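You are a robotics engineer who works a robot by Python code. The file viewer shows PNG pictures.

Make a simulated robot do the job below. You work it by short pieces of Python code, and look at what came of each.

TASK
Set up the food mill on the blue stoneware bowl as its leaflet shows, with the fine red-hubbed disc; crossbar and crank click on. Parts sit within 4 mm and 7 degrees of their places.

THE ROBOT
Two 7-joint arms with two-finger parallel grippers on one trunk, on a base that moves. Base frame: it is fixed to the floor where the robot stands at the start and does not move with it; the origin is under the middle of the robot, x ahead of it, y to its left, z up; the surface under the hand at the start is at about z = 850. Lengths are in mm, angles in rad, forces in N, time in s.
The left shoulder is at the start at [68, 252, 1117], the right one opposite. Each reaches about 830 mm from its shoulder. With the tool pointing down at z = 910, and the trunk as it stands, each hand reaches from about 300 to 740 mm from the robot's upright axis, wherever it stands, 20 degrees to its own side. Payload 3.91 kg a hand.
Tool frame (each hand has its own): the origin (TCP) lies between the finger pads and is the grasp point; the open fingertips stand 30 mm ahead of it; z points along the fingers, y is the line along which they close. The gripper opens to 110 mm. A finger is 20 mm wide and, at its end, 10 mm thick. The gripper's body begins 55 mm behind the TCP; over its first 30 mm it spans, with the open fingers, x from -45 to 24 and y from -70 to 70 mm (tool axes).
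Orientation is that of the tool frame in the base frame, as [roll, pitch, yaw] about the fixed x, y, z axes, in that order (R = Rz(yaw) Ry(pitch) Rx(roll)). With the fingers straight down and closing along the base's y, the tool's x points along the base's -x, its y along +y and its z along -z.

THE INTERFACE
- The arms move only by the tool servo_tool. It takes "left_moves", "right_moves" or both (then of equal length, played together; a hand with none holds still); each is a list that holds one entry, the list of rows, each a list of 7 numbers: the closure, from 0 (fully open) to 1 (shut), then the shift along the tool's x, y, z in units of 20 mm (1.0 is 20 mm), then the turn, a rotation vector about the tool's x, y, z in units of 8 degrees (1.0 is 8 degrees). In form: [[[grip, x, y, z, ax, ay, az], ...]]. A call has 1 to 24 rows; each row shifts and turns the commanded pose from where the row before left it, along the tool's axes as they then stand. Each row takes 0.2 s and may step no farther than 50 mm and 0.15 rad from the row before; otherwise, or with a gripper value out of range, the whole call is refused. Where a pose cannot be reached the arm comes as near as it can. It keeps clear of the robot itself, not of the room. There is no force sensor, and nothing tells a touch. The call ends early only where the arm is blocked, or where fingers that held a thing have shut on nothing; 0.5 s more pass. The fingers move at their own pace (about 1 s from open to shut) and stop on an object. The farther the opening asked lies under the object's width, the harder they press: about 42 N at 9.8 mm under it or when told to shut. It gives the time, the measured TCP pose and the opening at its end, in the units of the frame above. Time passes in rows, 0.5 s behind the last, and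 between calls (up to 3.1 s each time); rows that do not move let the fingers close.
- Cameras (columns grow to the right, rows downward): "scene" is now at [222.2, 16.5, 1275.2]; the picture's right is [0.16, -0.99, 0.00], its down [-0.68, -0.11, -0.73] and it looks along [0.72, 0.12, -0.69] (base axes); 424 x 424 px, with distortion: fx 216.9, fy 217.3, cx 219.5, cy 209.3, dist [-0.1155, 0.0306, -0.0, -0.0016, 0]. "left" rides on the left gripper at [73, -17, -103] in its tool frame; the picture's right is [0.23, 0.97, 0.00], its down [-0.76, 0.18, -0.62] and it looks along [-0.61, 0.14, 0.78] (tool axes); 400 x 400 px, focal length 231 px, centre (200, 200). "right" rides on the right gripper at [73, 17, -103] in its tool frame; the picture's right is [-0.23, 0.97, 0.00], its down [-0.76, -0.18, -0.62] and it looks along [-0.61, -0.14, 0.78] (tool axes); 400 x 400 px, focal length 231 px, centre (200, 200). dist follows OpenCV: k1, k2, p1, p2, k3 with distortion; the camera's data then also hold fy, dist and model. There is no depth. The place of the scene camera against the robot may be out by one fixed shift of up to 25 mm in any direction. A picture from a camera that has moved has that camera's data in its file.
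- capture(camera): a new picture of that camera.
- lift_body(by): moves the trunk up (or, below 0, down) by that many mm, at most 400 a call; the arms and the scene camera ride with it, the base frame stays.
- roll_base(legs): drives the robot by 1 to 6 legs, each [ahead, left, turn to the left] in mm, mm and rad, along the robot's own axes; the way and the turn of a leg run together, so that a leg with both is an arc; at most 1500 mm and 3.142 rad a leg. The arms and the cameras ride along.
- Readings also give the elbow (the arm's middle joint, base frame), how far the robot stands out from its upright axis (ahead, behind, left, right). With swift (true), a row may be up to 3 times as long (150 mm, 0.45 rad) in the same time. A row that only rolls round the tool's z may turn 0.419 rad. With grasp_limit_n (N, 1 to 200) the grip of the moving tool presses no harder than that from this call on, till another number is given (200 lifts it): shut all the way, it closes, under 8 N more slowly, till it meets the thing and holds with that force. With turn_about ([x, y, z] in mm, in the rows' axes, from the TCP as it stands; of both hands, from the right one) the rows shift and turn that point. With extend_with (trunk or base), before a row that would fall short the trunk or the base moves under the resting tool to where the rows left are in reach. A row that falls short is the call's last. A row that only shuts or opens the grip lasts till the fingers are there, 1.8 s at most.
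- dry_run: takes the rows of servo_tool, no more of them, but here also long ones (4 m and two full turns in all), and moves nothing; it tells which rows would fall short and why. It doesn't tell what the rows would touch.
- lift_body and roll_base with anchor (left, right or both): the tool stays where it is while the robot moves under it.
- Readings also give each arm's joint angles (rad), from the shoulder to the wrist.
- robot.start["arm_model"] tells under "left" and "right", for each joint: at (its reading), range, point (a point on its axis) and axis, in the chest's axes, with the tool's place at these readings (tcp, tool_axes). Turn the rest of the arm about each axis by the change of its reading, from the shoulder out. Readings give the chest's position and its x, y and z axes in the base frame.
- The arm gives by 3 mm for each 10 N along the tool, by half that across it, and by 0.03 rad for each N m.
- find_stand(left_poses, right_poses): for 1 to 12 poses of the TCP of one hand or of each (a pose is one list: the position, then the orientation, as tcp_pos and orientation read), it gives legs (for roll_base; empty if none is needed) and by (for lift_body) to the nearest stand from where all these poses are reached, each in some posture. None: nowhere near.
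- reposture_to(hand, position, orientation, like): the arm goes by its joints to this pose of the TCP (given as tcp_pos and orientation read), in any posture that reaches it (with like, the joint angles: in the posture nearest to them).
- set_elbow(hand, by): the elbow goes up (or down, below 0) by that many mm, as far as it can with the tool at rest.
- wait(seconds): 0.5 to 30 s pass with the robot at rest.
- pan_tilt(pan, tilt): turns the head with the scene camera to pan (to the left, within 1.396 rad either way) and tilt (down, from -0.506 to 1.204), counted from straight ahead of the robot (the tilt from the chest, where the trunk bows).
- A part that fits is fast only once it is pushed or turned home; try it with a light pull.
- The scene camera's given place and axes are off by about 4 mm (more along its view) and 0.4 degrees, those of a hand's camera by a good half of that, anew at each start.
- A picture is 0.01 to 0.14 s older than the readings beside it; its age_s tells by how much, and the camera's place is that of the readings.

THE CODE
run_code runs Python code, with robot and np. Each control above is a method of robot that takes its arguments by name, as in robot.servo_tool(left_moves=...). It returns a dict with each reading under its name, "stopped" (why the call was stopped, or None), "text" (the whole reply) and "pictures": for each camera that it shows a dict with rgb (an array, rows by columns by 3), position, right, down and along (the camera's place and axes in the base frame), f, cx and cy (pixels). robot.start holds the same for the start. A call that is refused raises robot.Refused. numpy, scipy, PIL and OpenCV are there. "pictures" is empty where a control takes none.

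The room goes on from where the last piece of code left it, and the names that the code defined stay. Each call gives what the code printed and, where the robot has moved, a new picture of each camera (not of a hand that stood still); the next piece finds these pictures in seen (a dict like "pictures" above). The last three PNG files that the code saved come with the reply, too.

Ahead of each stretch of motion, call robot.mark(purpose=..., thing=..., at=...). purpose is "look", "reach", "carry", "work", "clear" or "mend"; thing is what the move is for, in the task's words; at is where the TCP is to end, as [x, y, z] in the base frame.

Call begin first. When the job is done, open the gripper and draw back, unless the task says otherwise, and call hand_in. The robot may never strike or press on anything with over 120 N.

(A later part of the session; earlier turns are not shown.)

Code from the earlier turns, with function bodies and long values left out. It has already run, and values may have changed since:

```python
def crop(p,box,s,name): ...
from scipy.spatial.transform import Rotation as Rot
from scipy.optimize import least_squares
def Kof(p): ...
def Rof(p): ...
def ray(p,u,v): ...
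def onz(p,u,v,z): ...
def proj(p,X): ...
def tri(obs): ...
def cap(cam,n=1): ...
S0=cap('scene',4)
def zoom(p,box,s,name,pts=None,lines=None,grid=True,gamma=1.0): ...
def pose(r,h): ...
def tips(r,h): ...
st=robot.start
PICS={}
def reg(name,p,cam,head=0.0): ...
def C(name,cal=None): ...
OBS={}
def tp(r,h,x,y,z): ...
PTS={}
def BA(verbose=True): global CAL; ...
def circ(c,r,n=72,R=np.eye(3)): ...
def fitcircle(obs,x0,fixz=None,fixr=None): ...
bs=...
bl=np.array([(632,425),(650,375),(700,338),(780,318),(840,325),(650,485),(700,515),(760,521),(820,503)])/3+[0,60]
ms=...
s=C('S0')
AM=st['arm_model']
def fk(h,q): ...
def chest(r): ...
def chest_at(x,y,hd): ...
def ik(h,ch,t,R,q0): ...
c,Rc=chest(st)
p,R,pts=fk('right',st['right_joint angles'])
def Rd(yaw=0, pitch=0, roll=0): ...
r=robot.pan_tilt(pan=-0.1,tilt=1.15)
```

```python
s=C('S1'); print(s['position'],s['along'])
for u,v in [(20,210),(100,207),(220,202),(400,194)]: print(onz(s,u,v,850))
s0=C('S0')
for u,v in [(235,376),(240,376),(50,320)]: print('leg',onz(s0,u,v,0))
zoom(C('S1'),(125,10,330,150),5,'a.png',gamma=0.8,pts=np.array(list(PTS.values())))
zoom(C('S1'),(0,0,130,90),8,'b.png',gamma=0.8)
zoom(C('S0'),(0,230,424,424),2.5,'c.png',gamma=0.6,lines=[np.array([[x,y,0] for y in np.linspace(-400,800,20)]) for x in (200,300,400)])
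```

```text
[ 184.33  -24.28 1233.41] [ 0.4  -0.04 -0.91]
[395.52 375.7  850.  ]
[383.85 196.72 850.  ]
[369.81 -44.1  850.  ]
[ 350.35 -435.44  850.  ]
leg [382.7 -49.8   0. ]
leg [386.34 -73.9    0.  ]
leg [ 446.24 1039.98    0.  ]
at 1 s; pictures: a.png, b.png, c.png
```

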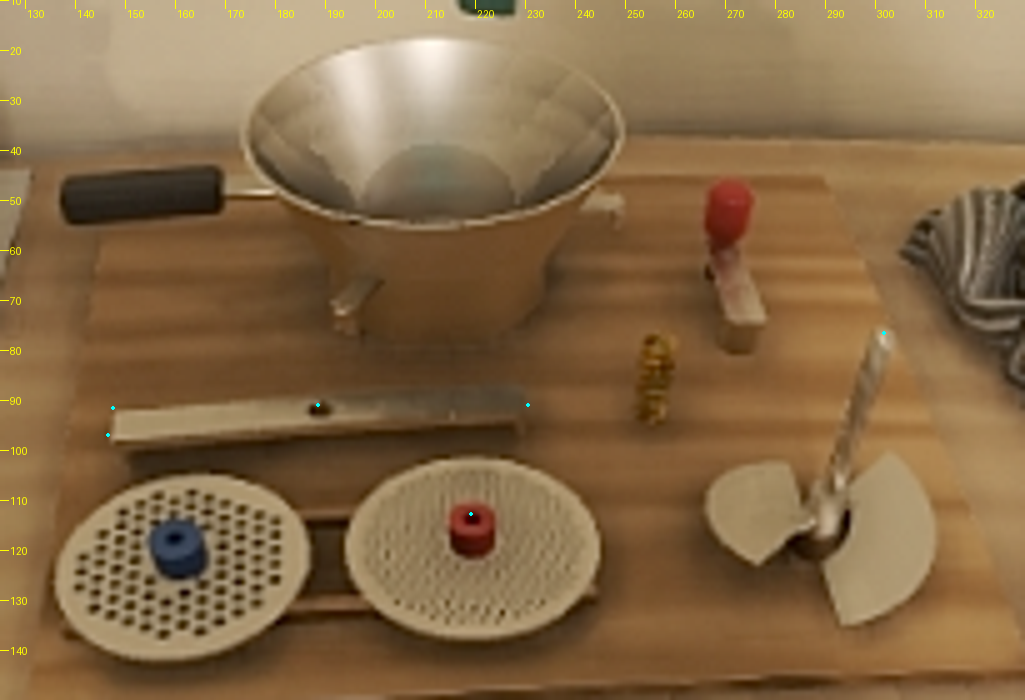

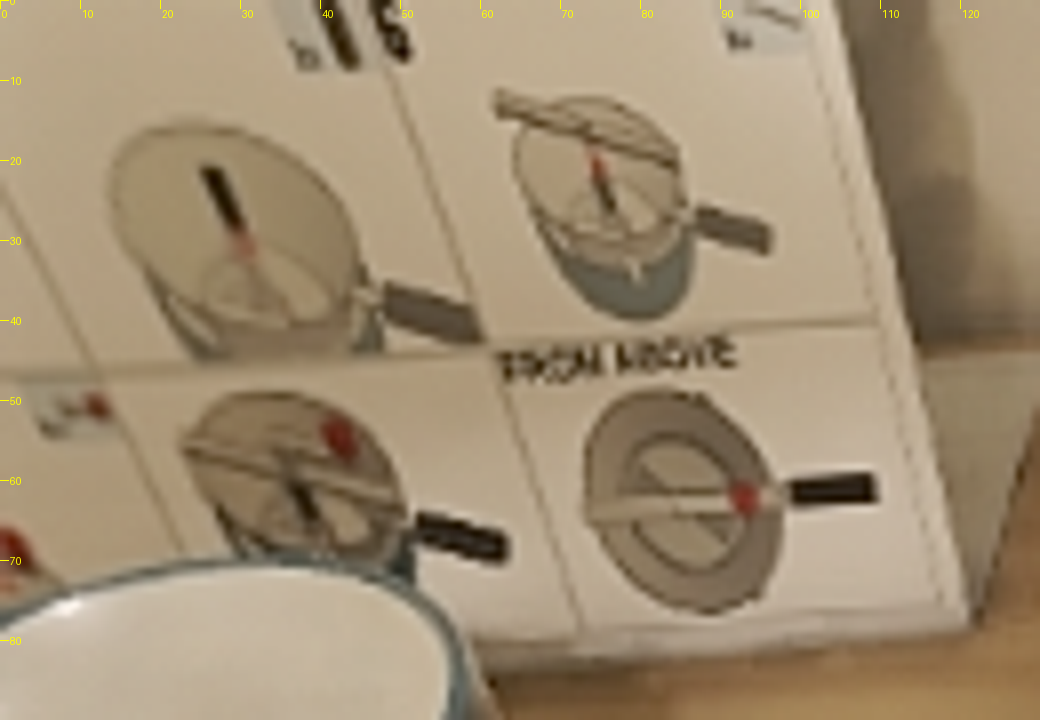

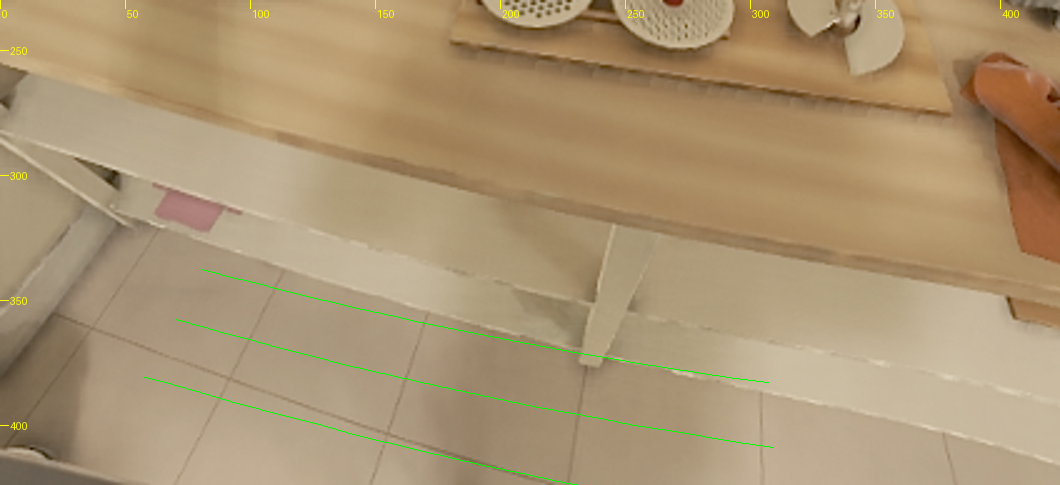

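```python
robot.mark(purpose='reach',thing='food mill body',at=[503,277,1177])
r=robot.roll_base(legs=[[114,199,0.4]]); print(r['text'])
r=robot.pan_tilt(pan=-0.62,tilt=0.68); cur=r
def snap(name,cam,n=None):
    p=cap(cam,n or (2 if cam=='scene' else 8)); p=reg(name,p,cam,HD()); p['st']=cur; return C(name)
def HD():
    a=np.array(cur['chest axes'][1]); return np.arctan2(-a[0],a[1])
snap('S2','scene');snap('R2','right');snap('L2','left')
zoom(C('S2'),(0,0,424,424),2.4,'a.png',gamma=0.8,pts=np.array(list(PTS.values())),lines=[circ([622.9,375.6,948],92)])
zoom(C('R2'),(0,0,400,260),2.6,'b.png',pts=np.array(list(PTS.values())),lines=[circ([622.9,375.6,948],92)])
zoom(C('L2'),(0,0,400,260),2.6,'c.png',lines=[circ([622.9,375.6,948],92)])
```

```text
clock: 3.7
left_tcp_pos: [379.2, 570.9, 1224.7]
left_orientation: [-3.14, 0.0, -2.745]
left_finger_gap: 109.9
left_joint angles: [2.656, 0.728, -1.414, 1.723, 2.138, -2.011, 1.161]
left_elbow: [165.6, 742.0, 1268.7]
right_tcp_pos: [502.9, 273.1, 1176.9]
right_orientation: [3.14, 0.001, -2.749]
right_finger_gap: 110.0
right_joint angles: [2.388, 0.468, -1.183, 1.766, -1.148, 2.011, -1.689]
right_elbow: [551.3, 2.8, 1224.2]
trunk travel left (down, up): [-381.0, 134.0]
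robot x, y, heading: [72.0, 217.4, 0.394]
stands out: [468.0, 298.0, 522.0, 450.0]
chest position: [119.7, 233.6, 1126.0]
chest axes: [[0.8105, 0.3399, -0.477], [-0.3864, 0.9223, 0.0006], [0.4402, 0.1838, 0.8789]]
head pan, tilt: [-0.101, 1.148]
at 5 s; pictures: scene, right, left, a.png, b.png, c.png
```

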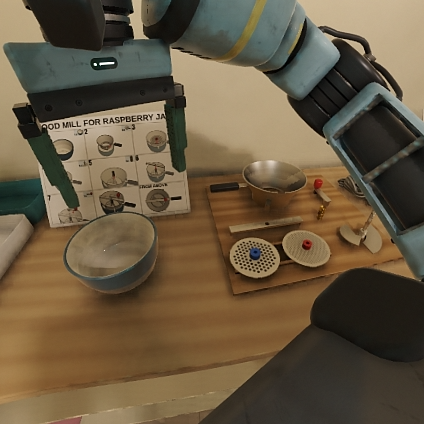

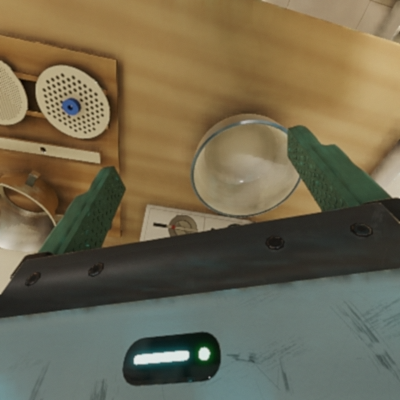

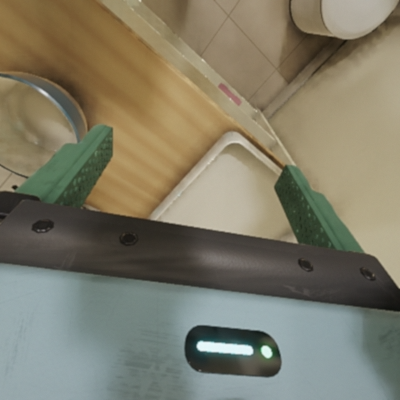

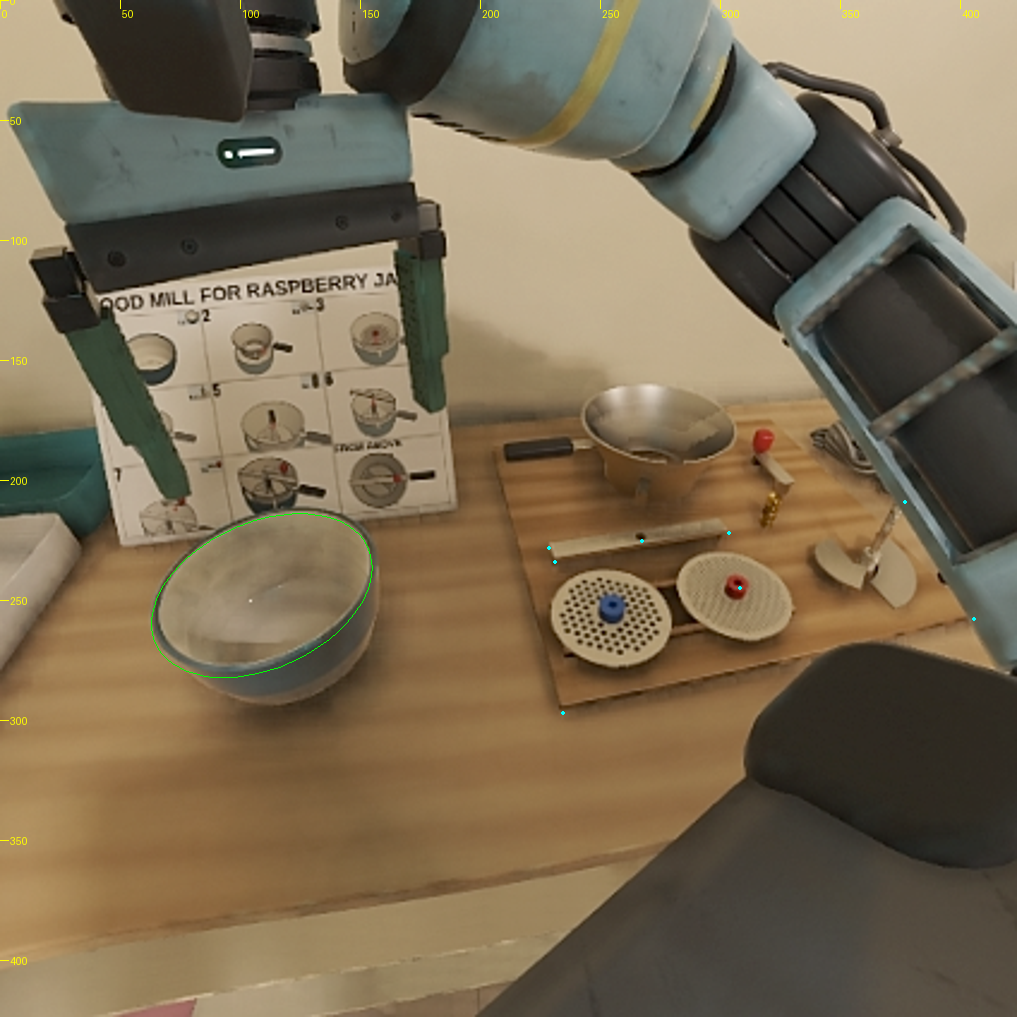

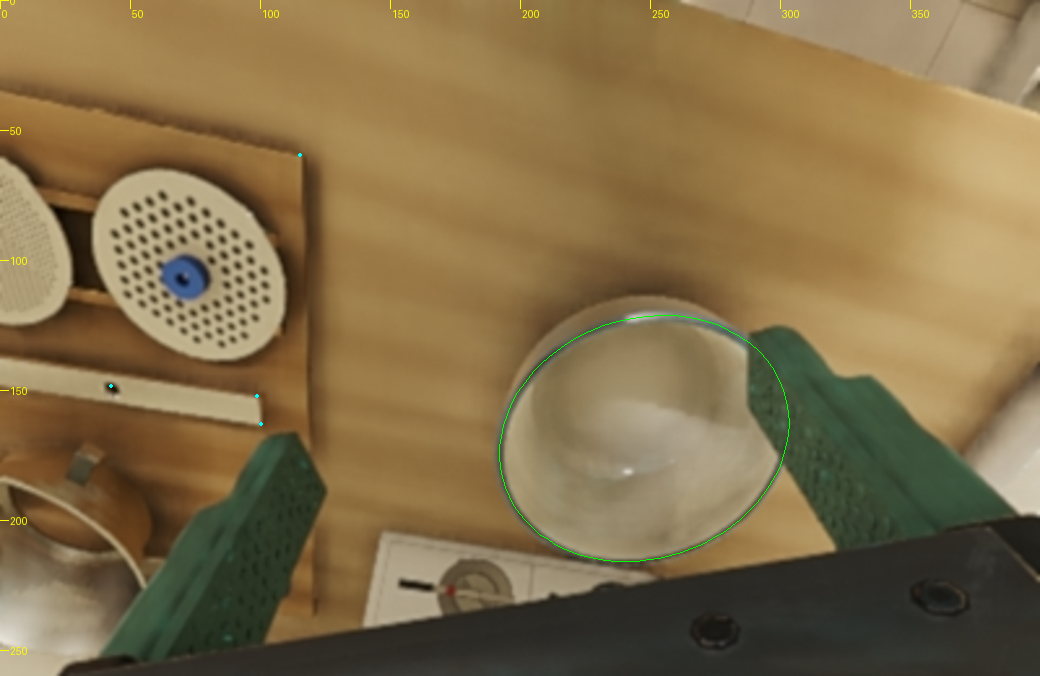

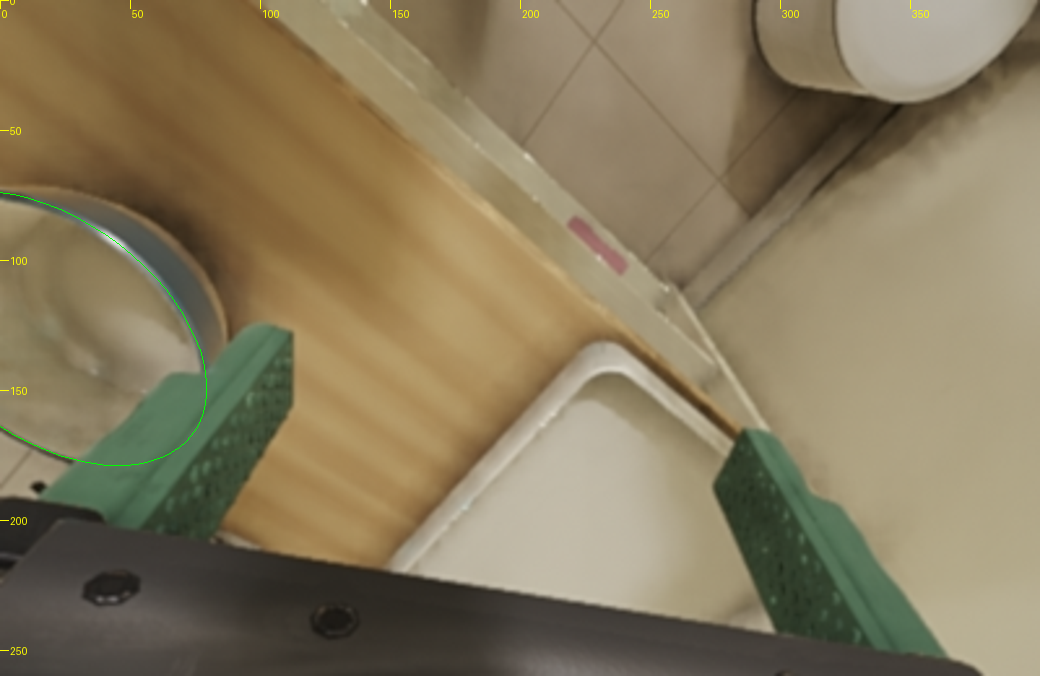

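```python
PICS['S2']['heading']=0.0
zoom(C('S2'),(200,150,400,300),5,'a.png',gamma=0.8,pts=np.array(list(PTS.values())))
zoom(C('S2'),(30,95,200,300),5,'b.png',gamma=0.8,pts=tips(cur,'right'),lines=[circ([622.9,375.6,948],92)])
zoom(C('R2'),(0,50,130,260),5,'c.png')
```

```text
at 5 s; pictures: a.png, b.png, c.png
```

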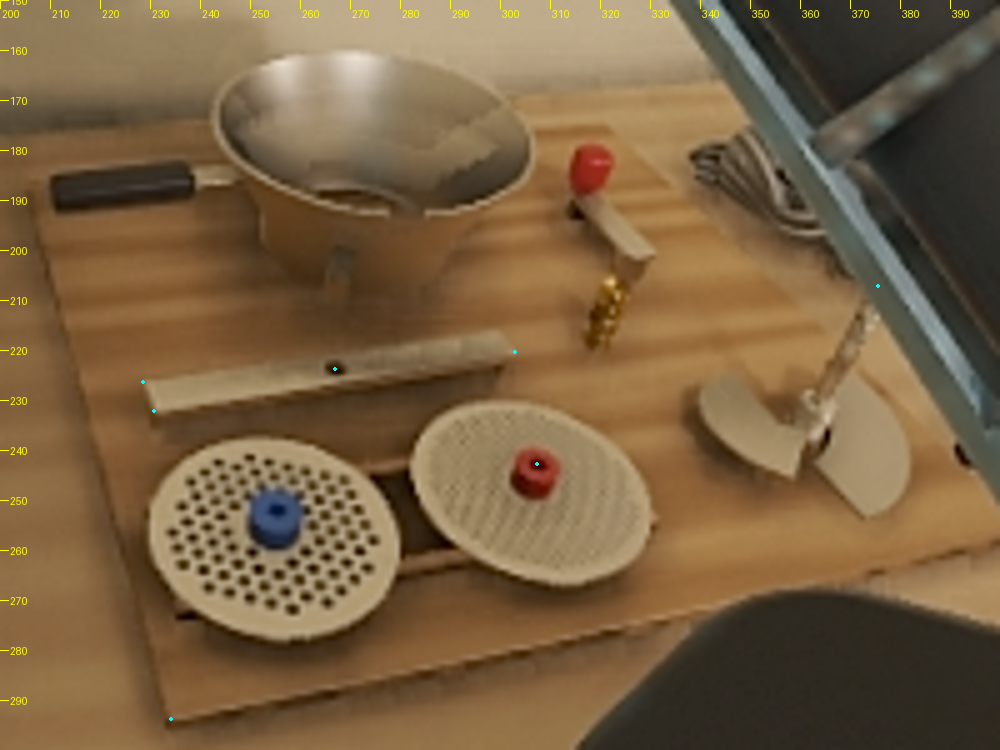

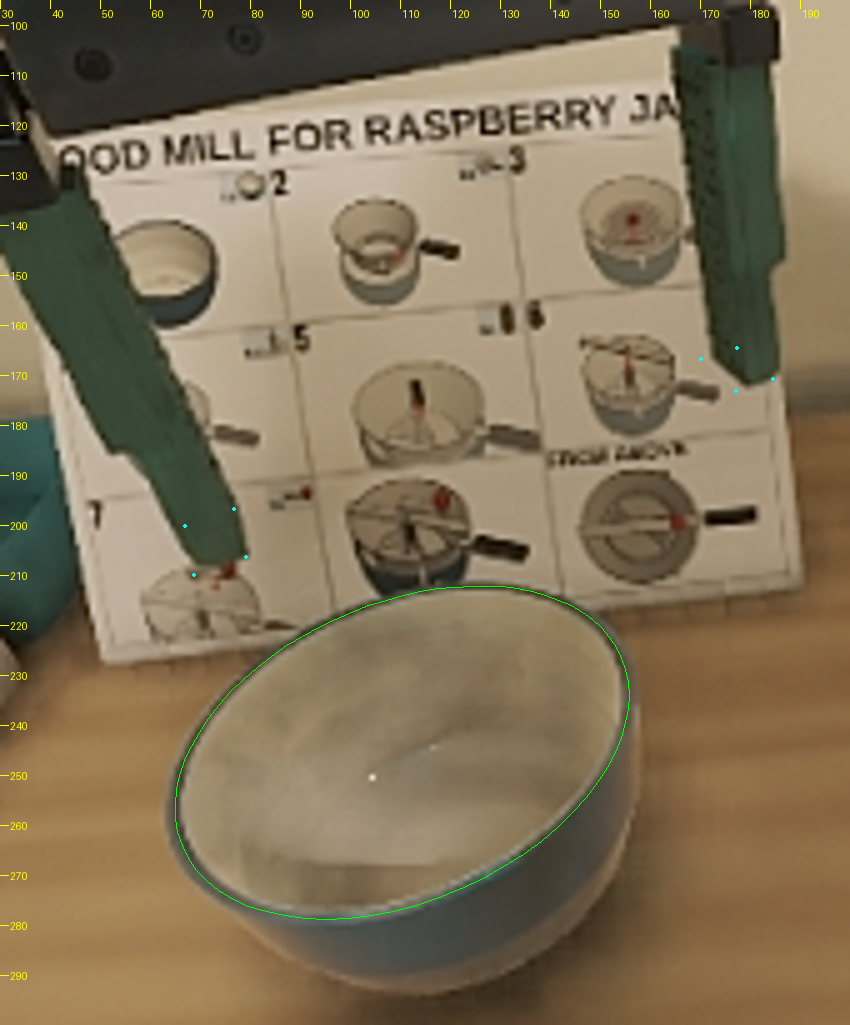

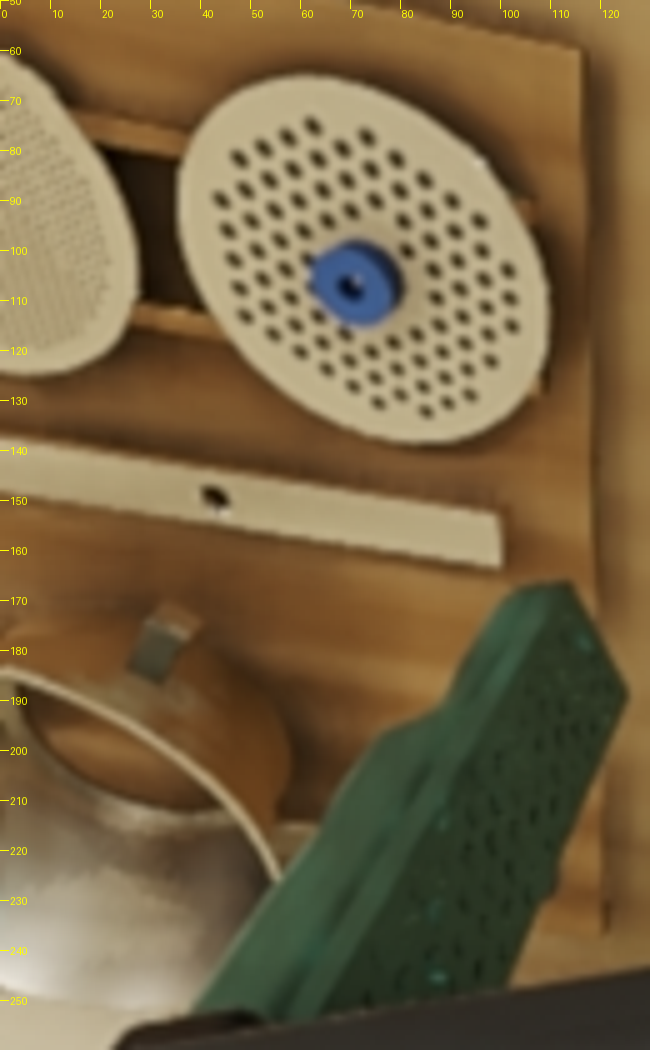

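```python
def HD(): return 0.0
def add(k,n,box,s,x,y): OBS.setdefault(k,[]).append((n,box[0]+x/s,box[1]+y/s))
b2=(200,150);b1=(125,10);br=(0,50);b0=(200,130)
add('redhub','S2',b2,5,537,464);add('redhub','S1',b1,5,472,519)
add('bluehub','S2',b2,5,277,510);add('bluehub','S1',b1,5,175,538);add('bluehub','R2',br,5,351,286);add('bluehub','S0',(175,130),5,199,440)
add('barhole','S2',b2,5,334,368);add('barhole','S1',b1,5,319,409);add('barhole','R2',br,5,217,501)
add('bL','S2',b2,5,168,721);add('bL','R2',br,5,581,50)
add('barLnear','S2',b2,5,154,413);add('barLnear','R2',br,5,500,516);add('barLnear','S1',b1,5,112,442)
add('barLfar','S2',b2,5,146,383);add('barLfar','R2',br,5,502,567);add('barLfar','S1',b1,5,113,413)
add('shafttop','S1',b1,5,882,338)
add('hEnd','S2',b2,5,52,192);add('hEnd','S1',b1,5,63,200);add('hEnd','S0',b0,9,80,245)
add('hIn','S2',b2,5,193,180);add('hIn','S1',b1,5,222,190);add('hIn','S0',b0,9,320,265)
BA()
m0=np.array([(374,215),(395,160),(480,112),(600,99),(740,112),(955,285),(930,340),(850,383),(760,392),(640,388),(520,357),(420,295)])/9+b0
m1=np.array([(246,130),(275,85),(350,48),(435,38),(520,48),(590,82),(621,130),(590,182),(520,214),(430,226),(330,212),(268,175)])/5+b1
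m2=np.array([(215,122),(240,80),(300,55),(360,50),(440,65),(505,102),(533,150),(510,190),(440,213),(360,210),(290,190),(235,155)])/5+b2
m3=np.array([(5,673),(80,701),(150,738),(215,787),(255,832),(277,875)])/5+br
x,e=fitcircle([(C('S0'),m0),(C('S1'),m1),(C('S2'),m2),(C('R2'),m3)],[790,-65,950,95]);print(x,e); MILL0=x
zoom(C('R2'),(0,150,130,260),8,'c.png',lines=[circ(x[:3],x[3]),circ([x[0],x[1],858],66),circ([x[0],x[1],860],55)])
zoom(C('R2'),(130,110,310,250),6,'b.png',lines=[circ([622.9,375.6,948],92)])
```

```text
redhub [577.55 -63.38 882.97] [('S0', [0.2, 0.2]), ('R0', [0.2, 0.2]), ('L0', [0.0, 0.0]), ('S2', [0.1, 0.1]), ('S1', [0.0, -0.1])]
barhole [673.98   3.98 874.71] [('S0', [-0.1, -0.2]), ('R0', [-0.1, 0.3]), ('S2', [0.1, -0.0]), ('S1', [-0.0, 0.0]), ('R2', [0.2, -0.4])]
shafttop [ 576.11 -230.32  966.01] [('S0', [-0.2, 0.0]), ('R0', [0.1, -0.0]), ('S1', [0.3, -0.0])]
bR [ 493.34 -315.5   856.11] [('S0', [0.0, 0.0]), ('R0', [0.0, 0.0])]
bL [504.87 142.52 854.75] [('S0', [-0.2, -0.1]), ('R0', [-0.2, -0.4]), ('L0', [0.2, 0.1]), ('S2', [0.4, -0.1]), ('R2', [-0.0, 0.2])]
barLnear [664.13 108.27 874.1 ] [('S0', [-0.1, 0.7]), ('L0', [-0.1, 0.4]), ('S2', [-0.0, -0.2]), ('R2', [-0.1, -0.0]), ('S1', [-0.2, 0.0])]
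barLfar [685.69 107.82 875.35] [('S0', [-0.0, -0.0]), ('L0', [-0.2, -0.2]), ('S2', [-0.3, -0.2]), ('R2', [0.1, -0.2]), ('S1', [0.2, -0.2])]
barRnear [ 661.51 -100.52  875.31] [('S0', [0.2, -0.0]), ('L0', [0.1, -0.1]), ('R0', [0.1, 0.1])]
bluehub [580.96  71.69 883.17] [('S2', [-0.1, 0.0]), ('S1', [-0.1, 0.1]), ('R2', [-0.1, 0.1]), ('S0', [0.0, 0.1])]
hEnd [814.05 132.3  915.44] [('S2', [-0.0, 0.3]), ('S1', [0.0, -0.0]), ('S0', [0.1, -0.3])]
hIn [808.89  46.57 916.1 ] [('S2', [-0.1, -0.0]), ('S1', [-0.0, -0.2]), ('S0', [0.0, 0.3])]
{'scene': array([ -0.08,   1.42,  -3.56,  -0.07,  -0.13,   0.1 ,  -3.93, -17.59,  -9.6 ]), 'left': array([ 0.39,  0.69,  1.35, -0.14,  0.06,  0.07]), 'right': array([ 0.25, -0.26,  1.05, -0.  ,  0.11, -0.01])} 9.43382581819596
[809.56 -67.6  941.46  96.78] 0.27765206103370416
at 5 s; pictures: c.png, b.png
```

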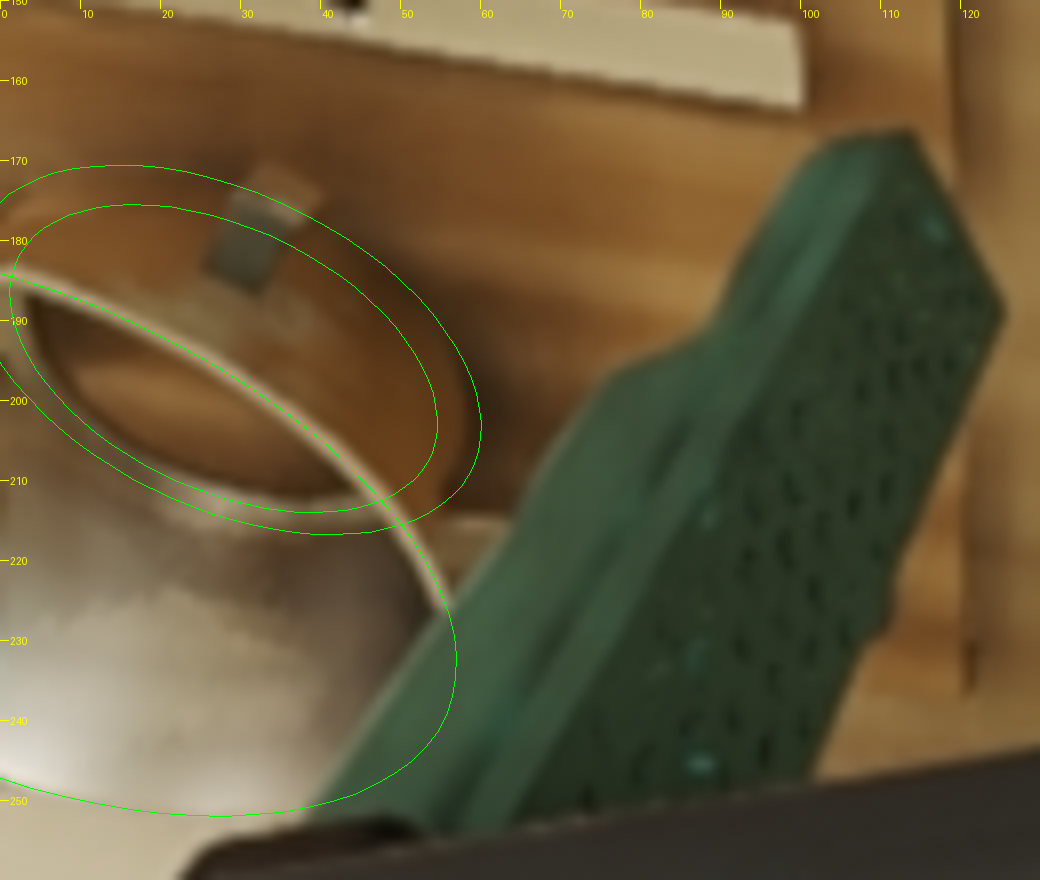

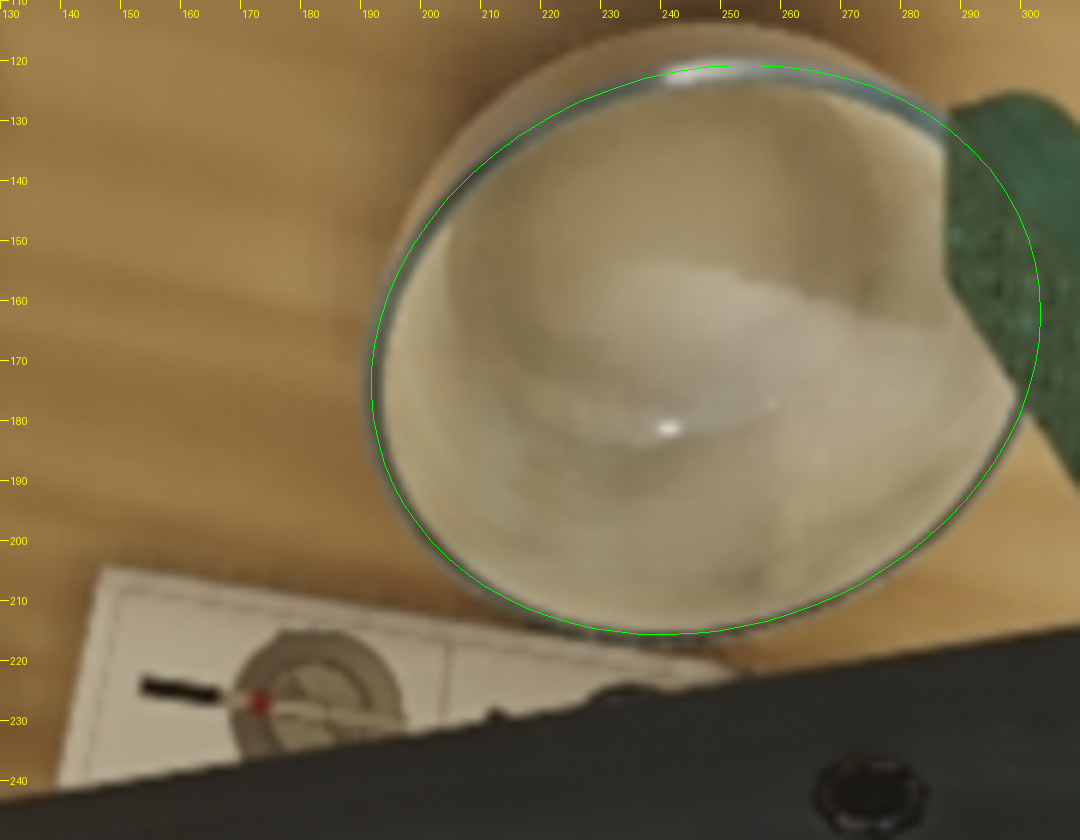

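```python
from scipy.spatial.transform import Slerp
from scipy.ndimage import gaussian_filter1d
GR={'left':0.0,'right':0.0}
def gv(mm): return float(np.clip(1-mm/110.,0,1))
def path(h,wps,step=40,rstep=0.135,n=None,blend=0.6,start=None,ease=True):
    # wps: list of (pos,R,opening or None); corners are rounded; returns list of (t,R,g)
    t0,R0_=start or pose(cur,h)
    T=[t0];Rs=[R0_];G=[GR[h]]
    for w in wps:
        T.append(np.array(w[0],float));Rs.append(Rs[-1] if w[1] is None else w[1]);G.append(G[-1] if len(w)<3 or w[2] is None else gv(w[2]))
    T=np.array(T);RR=Rot.from_matrix(np.array(Rs))
    c=np.maximum(np.maximum(np.linalg.norm(np.diff(T,axis=0),axis=1)/step,(RR[:-1].inv()*RR[1:]).magnitude()/rstep),1e-3)
    s=np.r_[0,np.cumsum(c)];M=1000;ss=np.linspace(0,s[-1],M)
    TT=np.array([np.interp(ss,s,T[:,i]) for i in range(3)]).T; Q=Slerp(s,RR)(ss).as_quat()
    for i in range(1,M):
        if Q[i]@Q[i-1]<0:Q[i]*=-1
    if len(wps)>1 and blend>0:
        sg=min(blend/s[-1]*M,M/5)
        def sm(A):
            B=np.r_[2*A[0]-A[:0:-1],A,2*A[-1]-A[-2::-1]];return gaussian_filter1d(B,sg,axis=0)[M-1:2*M-1]
        TT=sm(TT);Q=sm(Q)
    def wts(N):
        w=np.ones(N)
        if ease and N>=3: w[0]=w[-1]=0.5
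        if ease and N>=7: w[0]=w[-1]=0.35;w[1]=w[-2]=0.75
        return w
    N=n or next(N for N in range(1,200) if wts(N).sum()>=s[-1]-1e-6)
    w=wts(N);u=np.cumsum(w)/w.sum();idx=np.round(u*(M-1)).astype(int)
    return [(t0,R0_,GR[h])]+[(TT[i],Rot.from_quat(Q[i]).as_matrix(),float(np.interp(ss[i],s,G))) for i in idx]
def rows(pp):
    return [[b[2]]+list(map(float,a[1].T@(b[0]-a[0])/20))+list(map(float,np.degrees(Rot.from_matrix(a[1].T@b[1]).as_rotvec())/8)) for a,b in zip(pp[:-1],pp[1:])]
def ang(R):
    e=Rot.from_matrix(R@np.diag([-1.,1,-1])).as_euler('xyz',degrees=True); return np.array([e[2],-e[1],e[0]])
def show(h='right'):
    t,R=pose(cur,h); print(h,t,'ypr',ang(R),'gap',cur[h+'_finger_gap'],'q',cur[h+'_joint angles'],'elb',cur[h+'_elbow'],'chest',cur['chest position'],'stopped',cur['stopped'])
def run(right=None,left=None,**kw):
    global cur
    a={}
    if right is not None:a['right_moves']=[rows(right)]
    if left is not None:a['left_moves']=[rows(left)]
    cur=robot.servo_tool(**a,**kw)
    for h,pp in(('right',right),('left',left)):
        if pp is not None:
            GR[h]=pp[-1][2]; show(h); t,R=pose(cur,h); print('   err',t-pp[-1][0],np.degrees(Rot.from_matrix(R@pp[-1][1].T).as_rotvec()),'rows',len(pp)-1)
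def dry(right=None,left=None):
    a={}
    if right is not None:a['right_moves']=[rows(right)]
    if left is not None:a['left_moves']=[rows(left)]
    print(robot.dry_run(**a)['text'])
def sim(h,pp,every=3):
    q=np.array(cur[h+'_joint angles'])
    for i,(t,R,g) in enumerate(pp):
        q,e,el=ik(h,chest(cur),t,R,q)
        if i%every==0 or i==len(pp)-1: print(i,t,ang(R),q,round(e,1),el)
print('leaf TR',tri([(C('S0'),75+975/8,70+78/8),(C('S2'),169,110.5)]), 'BR',tri([(C('S0'),75+915/8,70+835/8),(C('S2'),30+803/5,95+590/5),(C('R2'),130+103/6,110+567/6)]))
pp=path('right',[((700,100,1090),Rd(-50)),((810,66,1005),Rd(-90),56)])
print(len(pp)-1);sim('right',pp);dry(pp)
```

```text
leaf TR (array([1064.29,  222.54, 1085.92]), [array([-0.04,  0.43]), array([-0.01, -0.45])]) BR (array([796.57, 198.43, 851.51]), [array([-0.03,  0.45]), array([ 0.16, -0.91]), array([ 0.44, -0.43])])
17
0 [ 502.   276.2 1176.3] [22.49  0.06  0.09] [ 2.39  0.47 -1.19  1.76 -1.15  2.01 -1.69] 0.0 [ 549.37    5.56 1224.9 ]
3 [ 544.44  238.43 1157.8 ] [6.95 0.04 0.08] [ 2.36  0.6  -1.23  1.78 -1.2   2.   -1.57] 0.0 [ 550.77  -37.95 1209.88]
6 [ 605.03  184.51 1131.39] [-15.23   0.01   0.05] [ 2.32  0.76 -1.29  1.74 -1.29  1.98 -1.42] 0.0 [ 544.51  -88.45 1190.16]
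9 [ 665.62  130.6  1104.98] [-37.41   0.     0.02] [ 2.29  0.88 -1.34  1.63 -1.4   1.96 -1.29] 0.0 [ 535.44 -122.05 1174.35]
12 [ 726.7    91.8  1069.34] [-59.71  -0.     0.  ] [ 2.24  0.9  -1.39  1.44 -1.5   1.89 -1.14] 0.0 [ 534.75 -128.84 1160.53]
15 [ 787.7    72.89 1022.23] [-81.89  -0.     0.  ] [ 2.17  0.84 -1.44  1.17 -1.59  1.79 -0.97] 0.0 [ 545.56 -106.72 1145.92]
17 [ 810.   66. 1005.] [-90.  -0.   0.] [ 2.15  0.79 -1.45  1.04 -1.61  1.75 -0.92] 0.0 [ 550.82  -92.67 1140.81]
every row is in reach
at 5 s; pictures: scene
```

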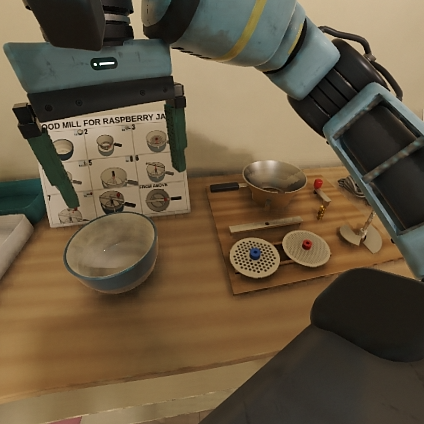

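```python
robot.mark(purpose='reach',thing='food mill body',at=[810,66,1005])
run(pp)
snap('S3','scene');snap('R3','right')
x=MILL0
zoom(C('R3'),(0,0,400,280),2.6,'a.png',pts=np.array(list(PTS.values())),lines=[circ(x[:3],x[3])])
zoom(C('S3'),(20,95,200,235),6,'b.png',gamma=0.8)
```

```text
right [ 810.4   65.1 1004.6] ypr [-89.82   0.17  -0.21] gap 56.1 q [2.316, 0.785, -1.787, 1.035, -1.4, 1.632, -0.939] elb [547.9, -91.0, 1173.2] chest [119.8, 233.9, 1126.2] stopped None
   err [ 0.4 -0.9 -0.4] [-0.17  0.21  0.18] rows 17
at 9 s; pictures: scene, right, a.png, b.png
```

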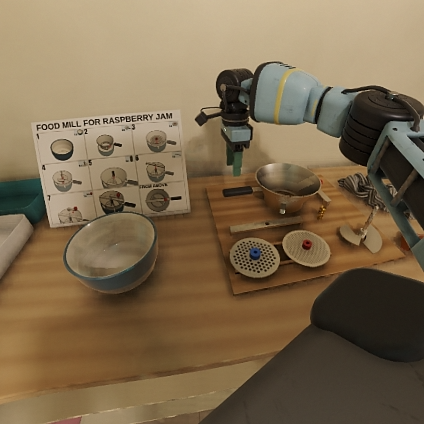

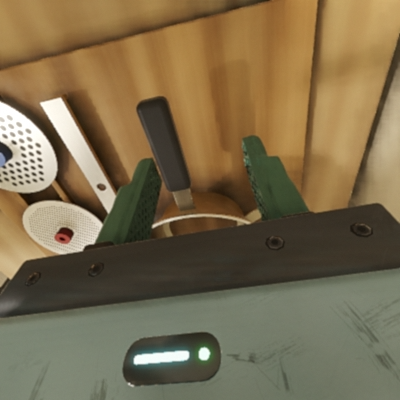

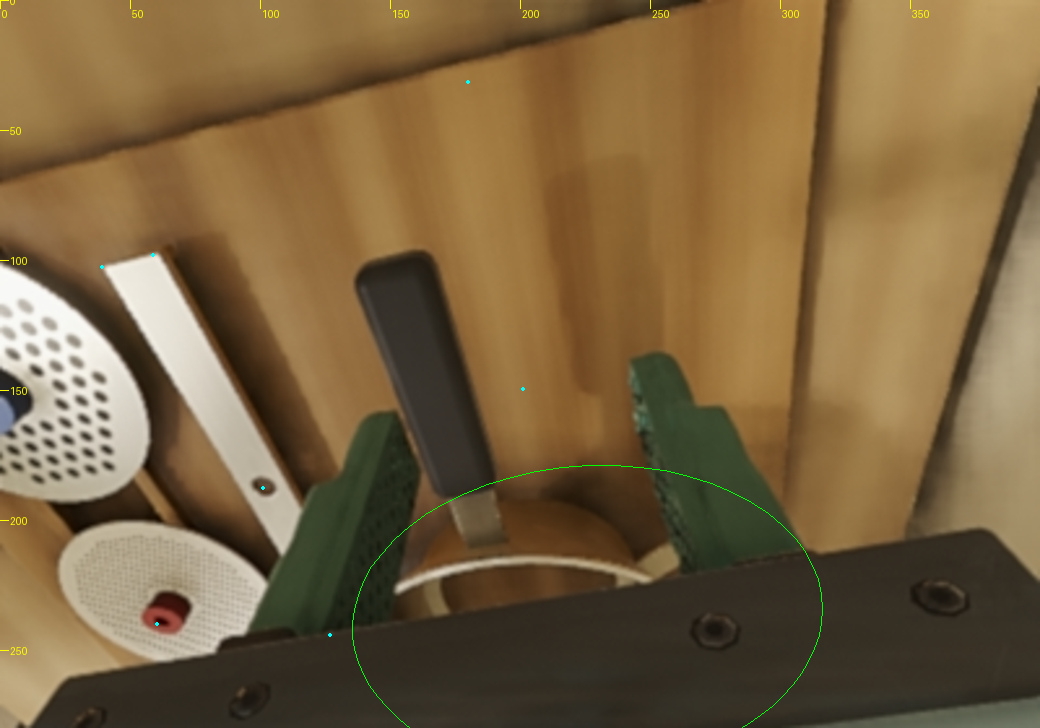

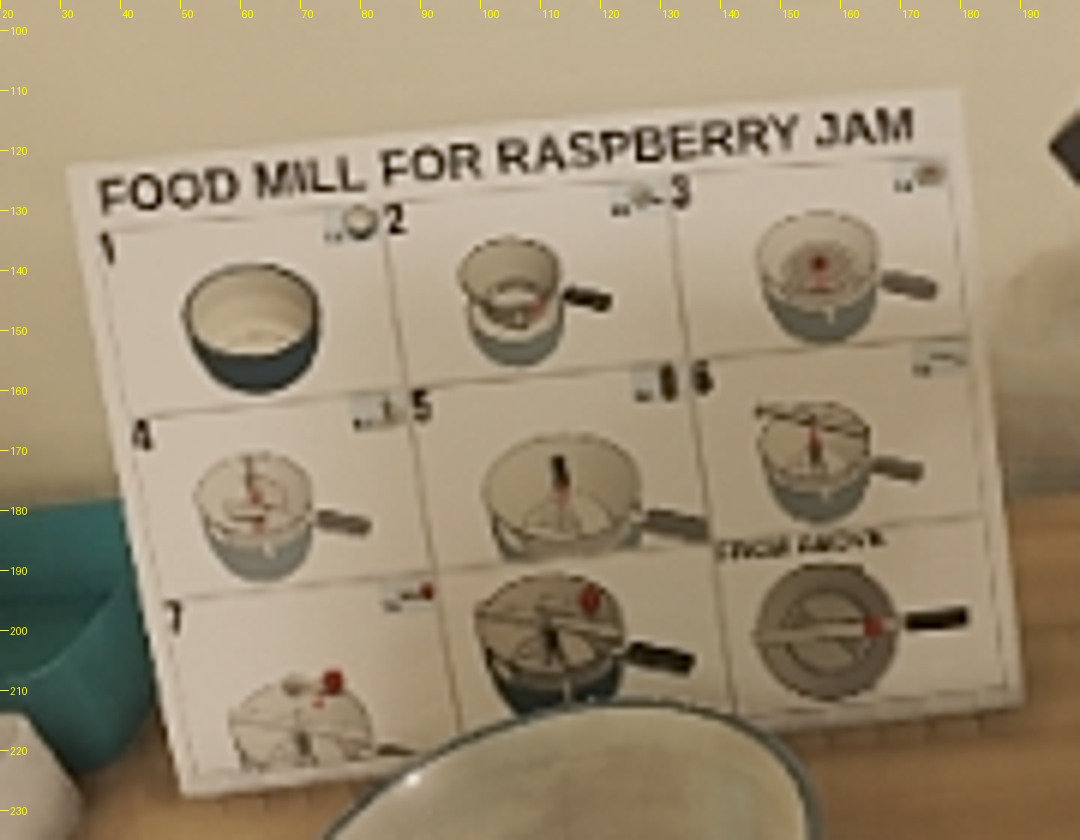

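```python
zoom(C('S3'),(200,150,400,300),5,'a.png',gamma=0.8,pts=np.array(list(PTS.values())),lines=[circ(x[:3],x[3])])
zoom(C('R3'),(120,85,280,245),6,'b.png',gamma=0.8)
zoom(C('R3'),(0,85,140,265),6,'c.png')
p=cap('scene',1); print(np.abs(p['rgb'].astype(float)-PICS['S3']['rgb'])[150:230,210:340].max())
```

```text
4.0
at 9 s; pictures: a.png, b.png, c.png
```

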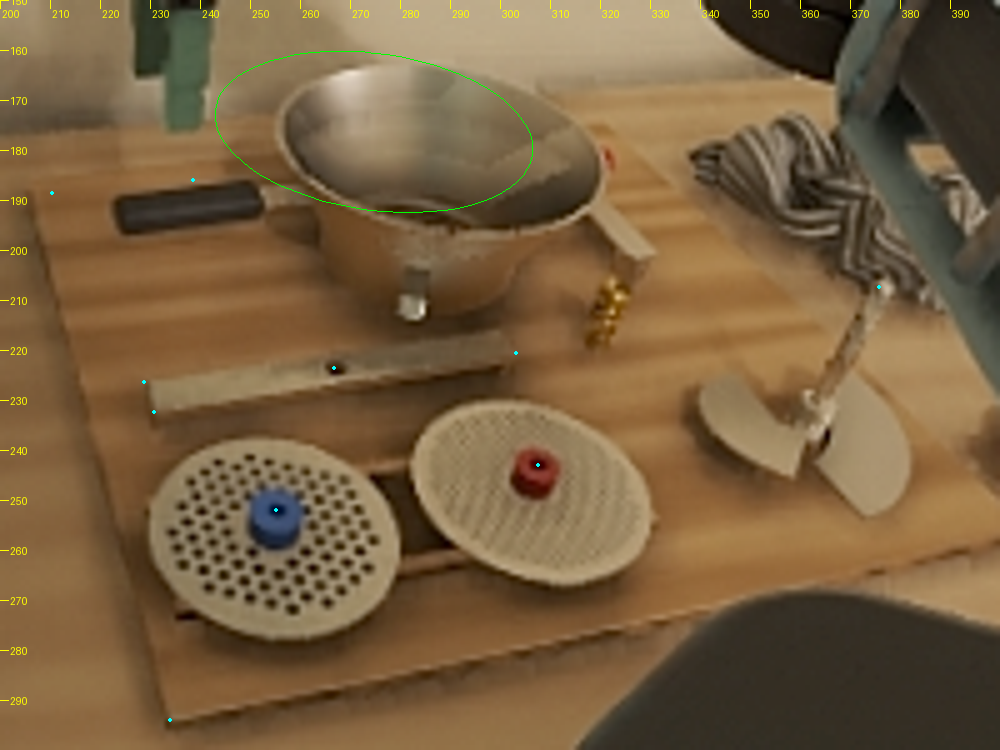

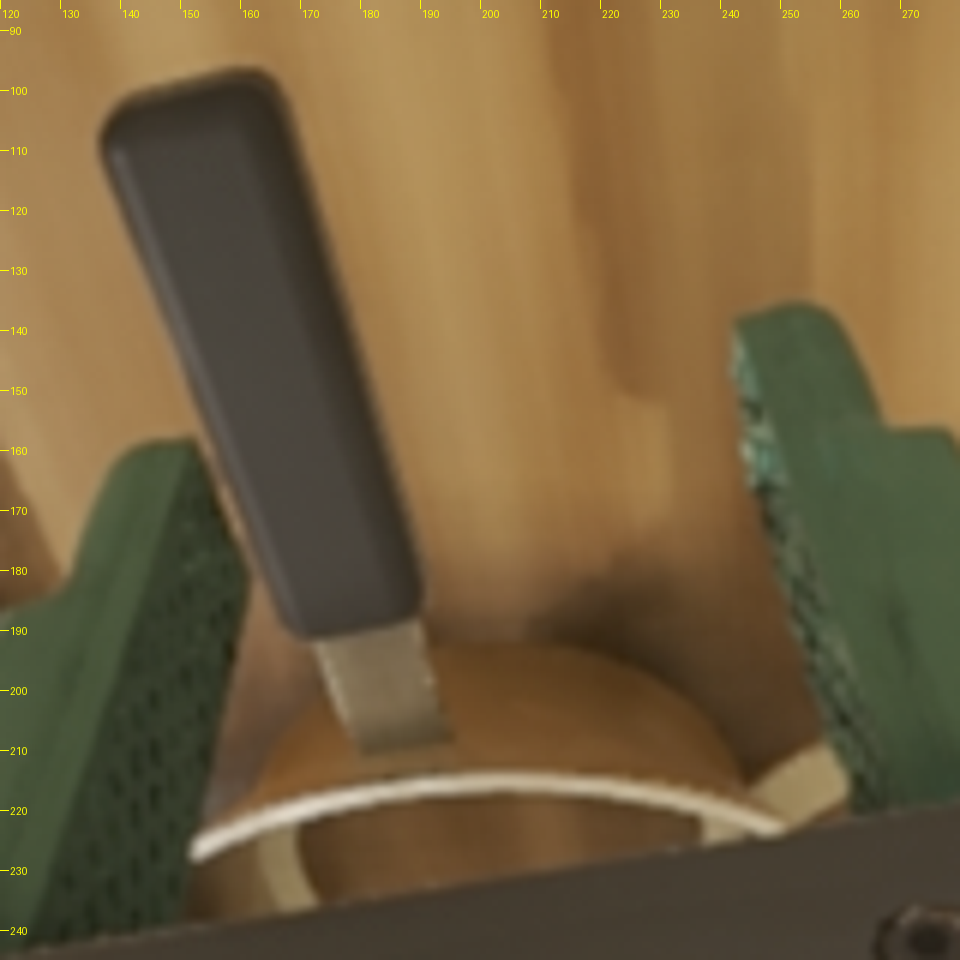

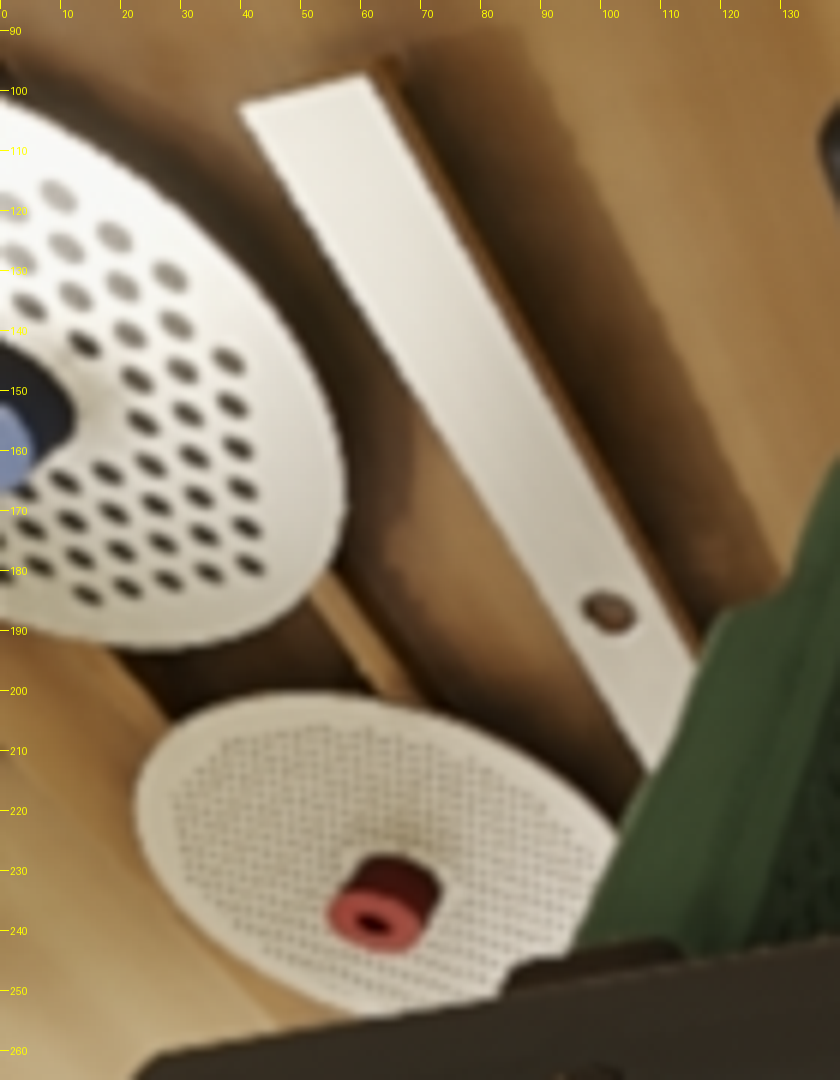

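```python
bc=(0,85);bb=(120,85)
add('redhub','R3',bc,6,373,923);add('barhole','R3',bc,6,609,612);add('barLnear','R3',bc,6,236,104);add('barLfar','R3',bc,6,366,73)
BA()
ma=np.array([(278,128),(300,88),(360,64),(420,60),(510,78),(575,118),(605,165),(580,213),(510,234),(420,228),(350,205),(298,165)])/5+b2
mb=np.array([(197,852),(270,818),(350,795),(430,783),(510,780),(600,786),(690,801),(775,826)])/6+bb
MILL0,e=fitcircle([(C('S0'),m0),(C('S1'),m1),(C('S2'),m2),(C('R2'),m3)],[790,-65,950,95]);print(MILL0,e)
print(fitcircle([(C('S3'),ma),(C('R3'),mb)],[790,-100,941,96]))
MILL1,e=fitcircle([(C('S3'),ma),(C('R3'),mb)],[790,-100,941,96],fixz=MILL0[2]);print(MILL1,e)
R3=C('R3')
def oz(p,b,s,x,y,z): return onz(p,b[0]+x/s,b[1]+y/s,z)
for n,(x,y,z) in dict(l1=(115,200,918),l2=(275,600,918),r1=(305,160,914),r2=(420,570,914),s1=(313,640,917),s2=(418,620,917),s3=(358,758,917),s4=(455,742,917),end=(190,78,910),inn=(365,630,924)).items(): print(n,oz(R3,bb,6,x,y,z))
print(oz(C('S3'),b2,5,116,216,916),oz(C('S3'),b2,5,262,200,916))
# leg
print('leg0',tri([(C('S0'),200+472/9,130+482/9),(C('R2'),268/8,150+207/8),(C('S1'),125+342/5,10+307/5)]))
bw=np.array([(372,380),(400,270),(480,170),(570,108),(660,78),(760,67),(850,80),(930,116),(1010,420),(940,518),(840,592),(740,627),(620,635),(510,603),(420,528),(382,460)])/6+[130,110]
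b2w=np.array([(172,800),(200,720),(280,645),(380,597),(480,584),(570,603),(625,665),(618,755),(550,840),(450,898),(330,922),(230,897),(185,855)])/5+[30,95]
BOWL,e=fitcircle([(C('S0'),bs),(C('L0'),bl),(C('R2'),bw),(C('S2'),b2w)],[620,370,950,95]);print(BOWL,e)
zoom(C('S3'),(50,195,170,305),7,'a.png',lines=[circ(BOWL[:3],BOWL[3])])
```

```text
redhub [579.04 -63.65 881.68] [('S0', [0.2, 0.2]), ('R0', [0.0, 0.2]), ('L0', [0.2, 0.1]), ('S2', [-0.2, 0.2]), ('S1', [0.1, 0.1]), ('R3', [-0.0, 0.2])]
barhole [674.44   4.02 874.92] [('S0', [-0.1, -0.2]), ('R0', [-0.1, 0.2]), ('S2', [0.0, -0.0]), ('S1', [-0.1, -0.0]), ('R2', [0.2, -0.5]), ('R3', [0.0, 0.1])]
shafttop [ 577.3  -230.92  965.39] [('S0', [-0.2, -0.1]), ('R0', [0.0, -0.0]), ('S1', [0.3, 0.0])]
bR [ 494.51 -316.59  854.65] [('S0', [0.1, 0.0]), ('R0', [0.1, 0.0])]
bL [505.36 142.56 854.92] [('S0', [-0.2, -0.2]), ('R0', [-0.2, -0.4]), ('L0', [0.2, 0.0]), ('S2', [0.4, -0.1]), ('R2', [0.0, 0.2])]
barLnear [664.39 108.21 874.58] [('S0', [-0.1, 0.7]), ('L0', [-0.2, 0.3]), ('S2', [-0.0, -0.2]), ('R2', [-0.2, -0.1]), ('S1', [-0.2, -0.0]), ('R3', [0.0, -0.1])]
barLfar [687.21 107.67 874.5 ] [('S0', [0.1, 0.0]), ('L0', [-0.3, -0.2]), ('S2', [-0.4, -0.2]), ('R2', [0.3, -0.1]), ('S1', [0.4, -0.1]), ('R3', [-0.1, 0.0])]
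barRnear [ 662.67 -100.65  874.77] [('S0', [0.2, -0.0]), ('L0', [0.1, -0.1]), ('R0', [0.1, 0.1])]
bluehub [581.47  71.64 883.23] [('S2', [-0.1, 0.0]), ('S1', [-0.1, 0.0]), ('R2', [-0.1, 0.1]), ('S0', [0.0, 0.1])]
hEnd [814.5  132.22 915.7 ] [('S2', [-0.0, 0.3]), ('S1', [-0.0, -0.0]), ('S0', [0.1, -0.3])]
hIn [809.36  46.48 916.32] [('S2', [-0.1, -0.0]), ('S1', [-0.0, -0.2]), ('S0', [0.0, 0.3])]
{'scene': array([ -0.51,   1.9 ,  -3.31,  -0.03,  -0.12,   0.12,  -3.65, -17.94,  -9.28]), 'left': array([ 0.28,  0.8 ,  1.98, -0.18,  0.06,  0.05]), 'right': array([ 0.24,  0.08,  0.83, -0.04,  0.12, -0.01])} 10.405579617139287
[810.24 -67.84 941.6   96.84] 0.2762419663122354
(array([779.68, -99.7 , 945.55,  96.59]), np.float64(0.47610894376144336))
[ 780.29 -102.23  941.6    95.53] 0.6737762729619405
l1 [766.31  84.93 918.  ]
l2 [766.72  17.44 918.  ]
r1 [792.07  83.17 914.  ]
r2 [790.64  15.34 914.  ]
s1 [770.07   7.5  917.  ]
s2 [788.42   7.63 917.  ]
s3 [770.11 -19.85 917.  ]
s4 [788.14 -19.98 917.  ]
end [779.57  95.67 910.  ]
inn [781.09  12.45 924.  ]
[782.79 100.51 916.  ] [779.85  12.5  916.  ]
leg0 (array([719.78, -12.49, 899.09]), [array([ 0.12, -0.55]), array([ 0.39, -0.48]), array([0.12, 0.22])])
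[623.63 376.27 948.68  92.35] 0.5444283341236101
at 9 s; pictures: a.png
```

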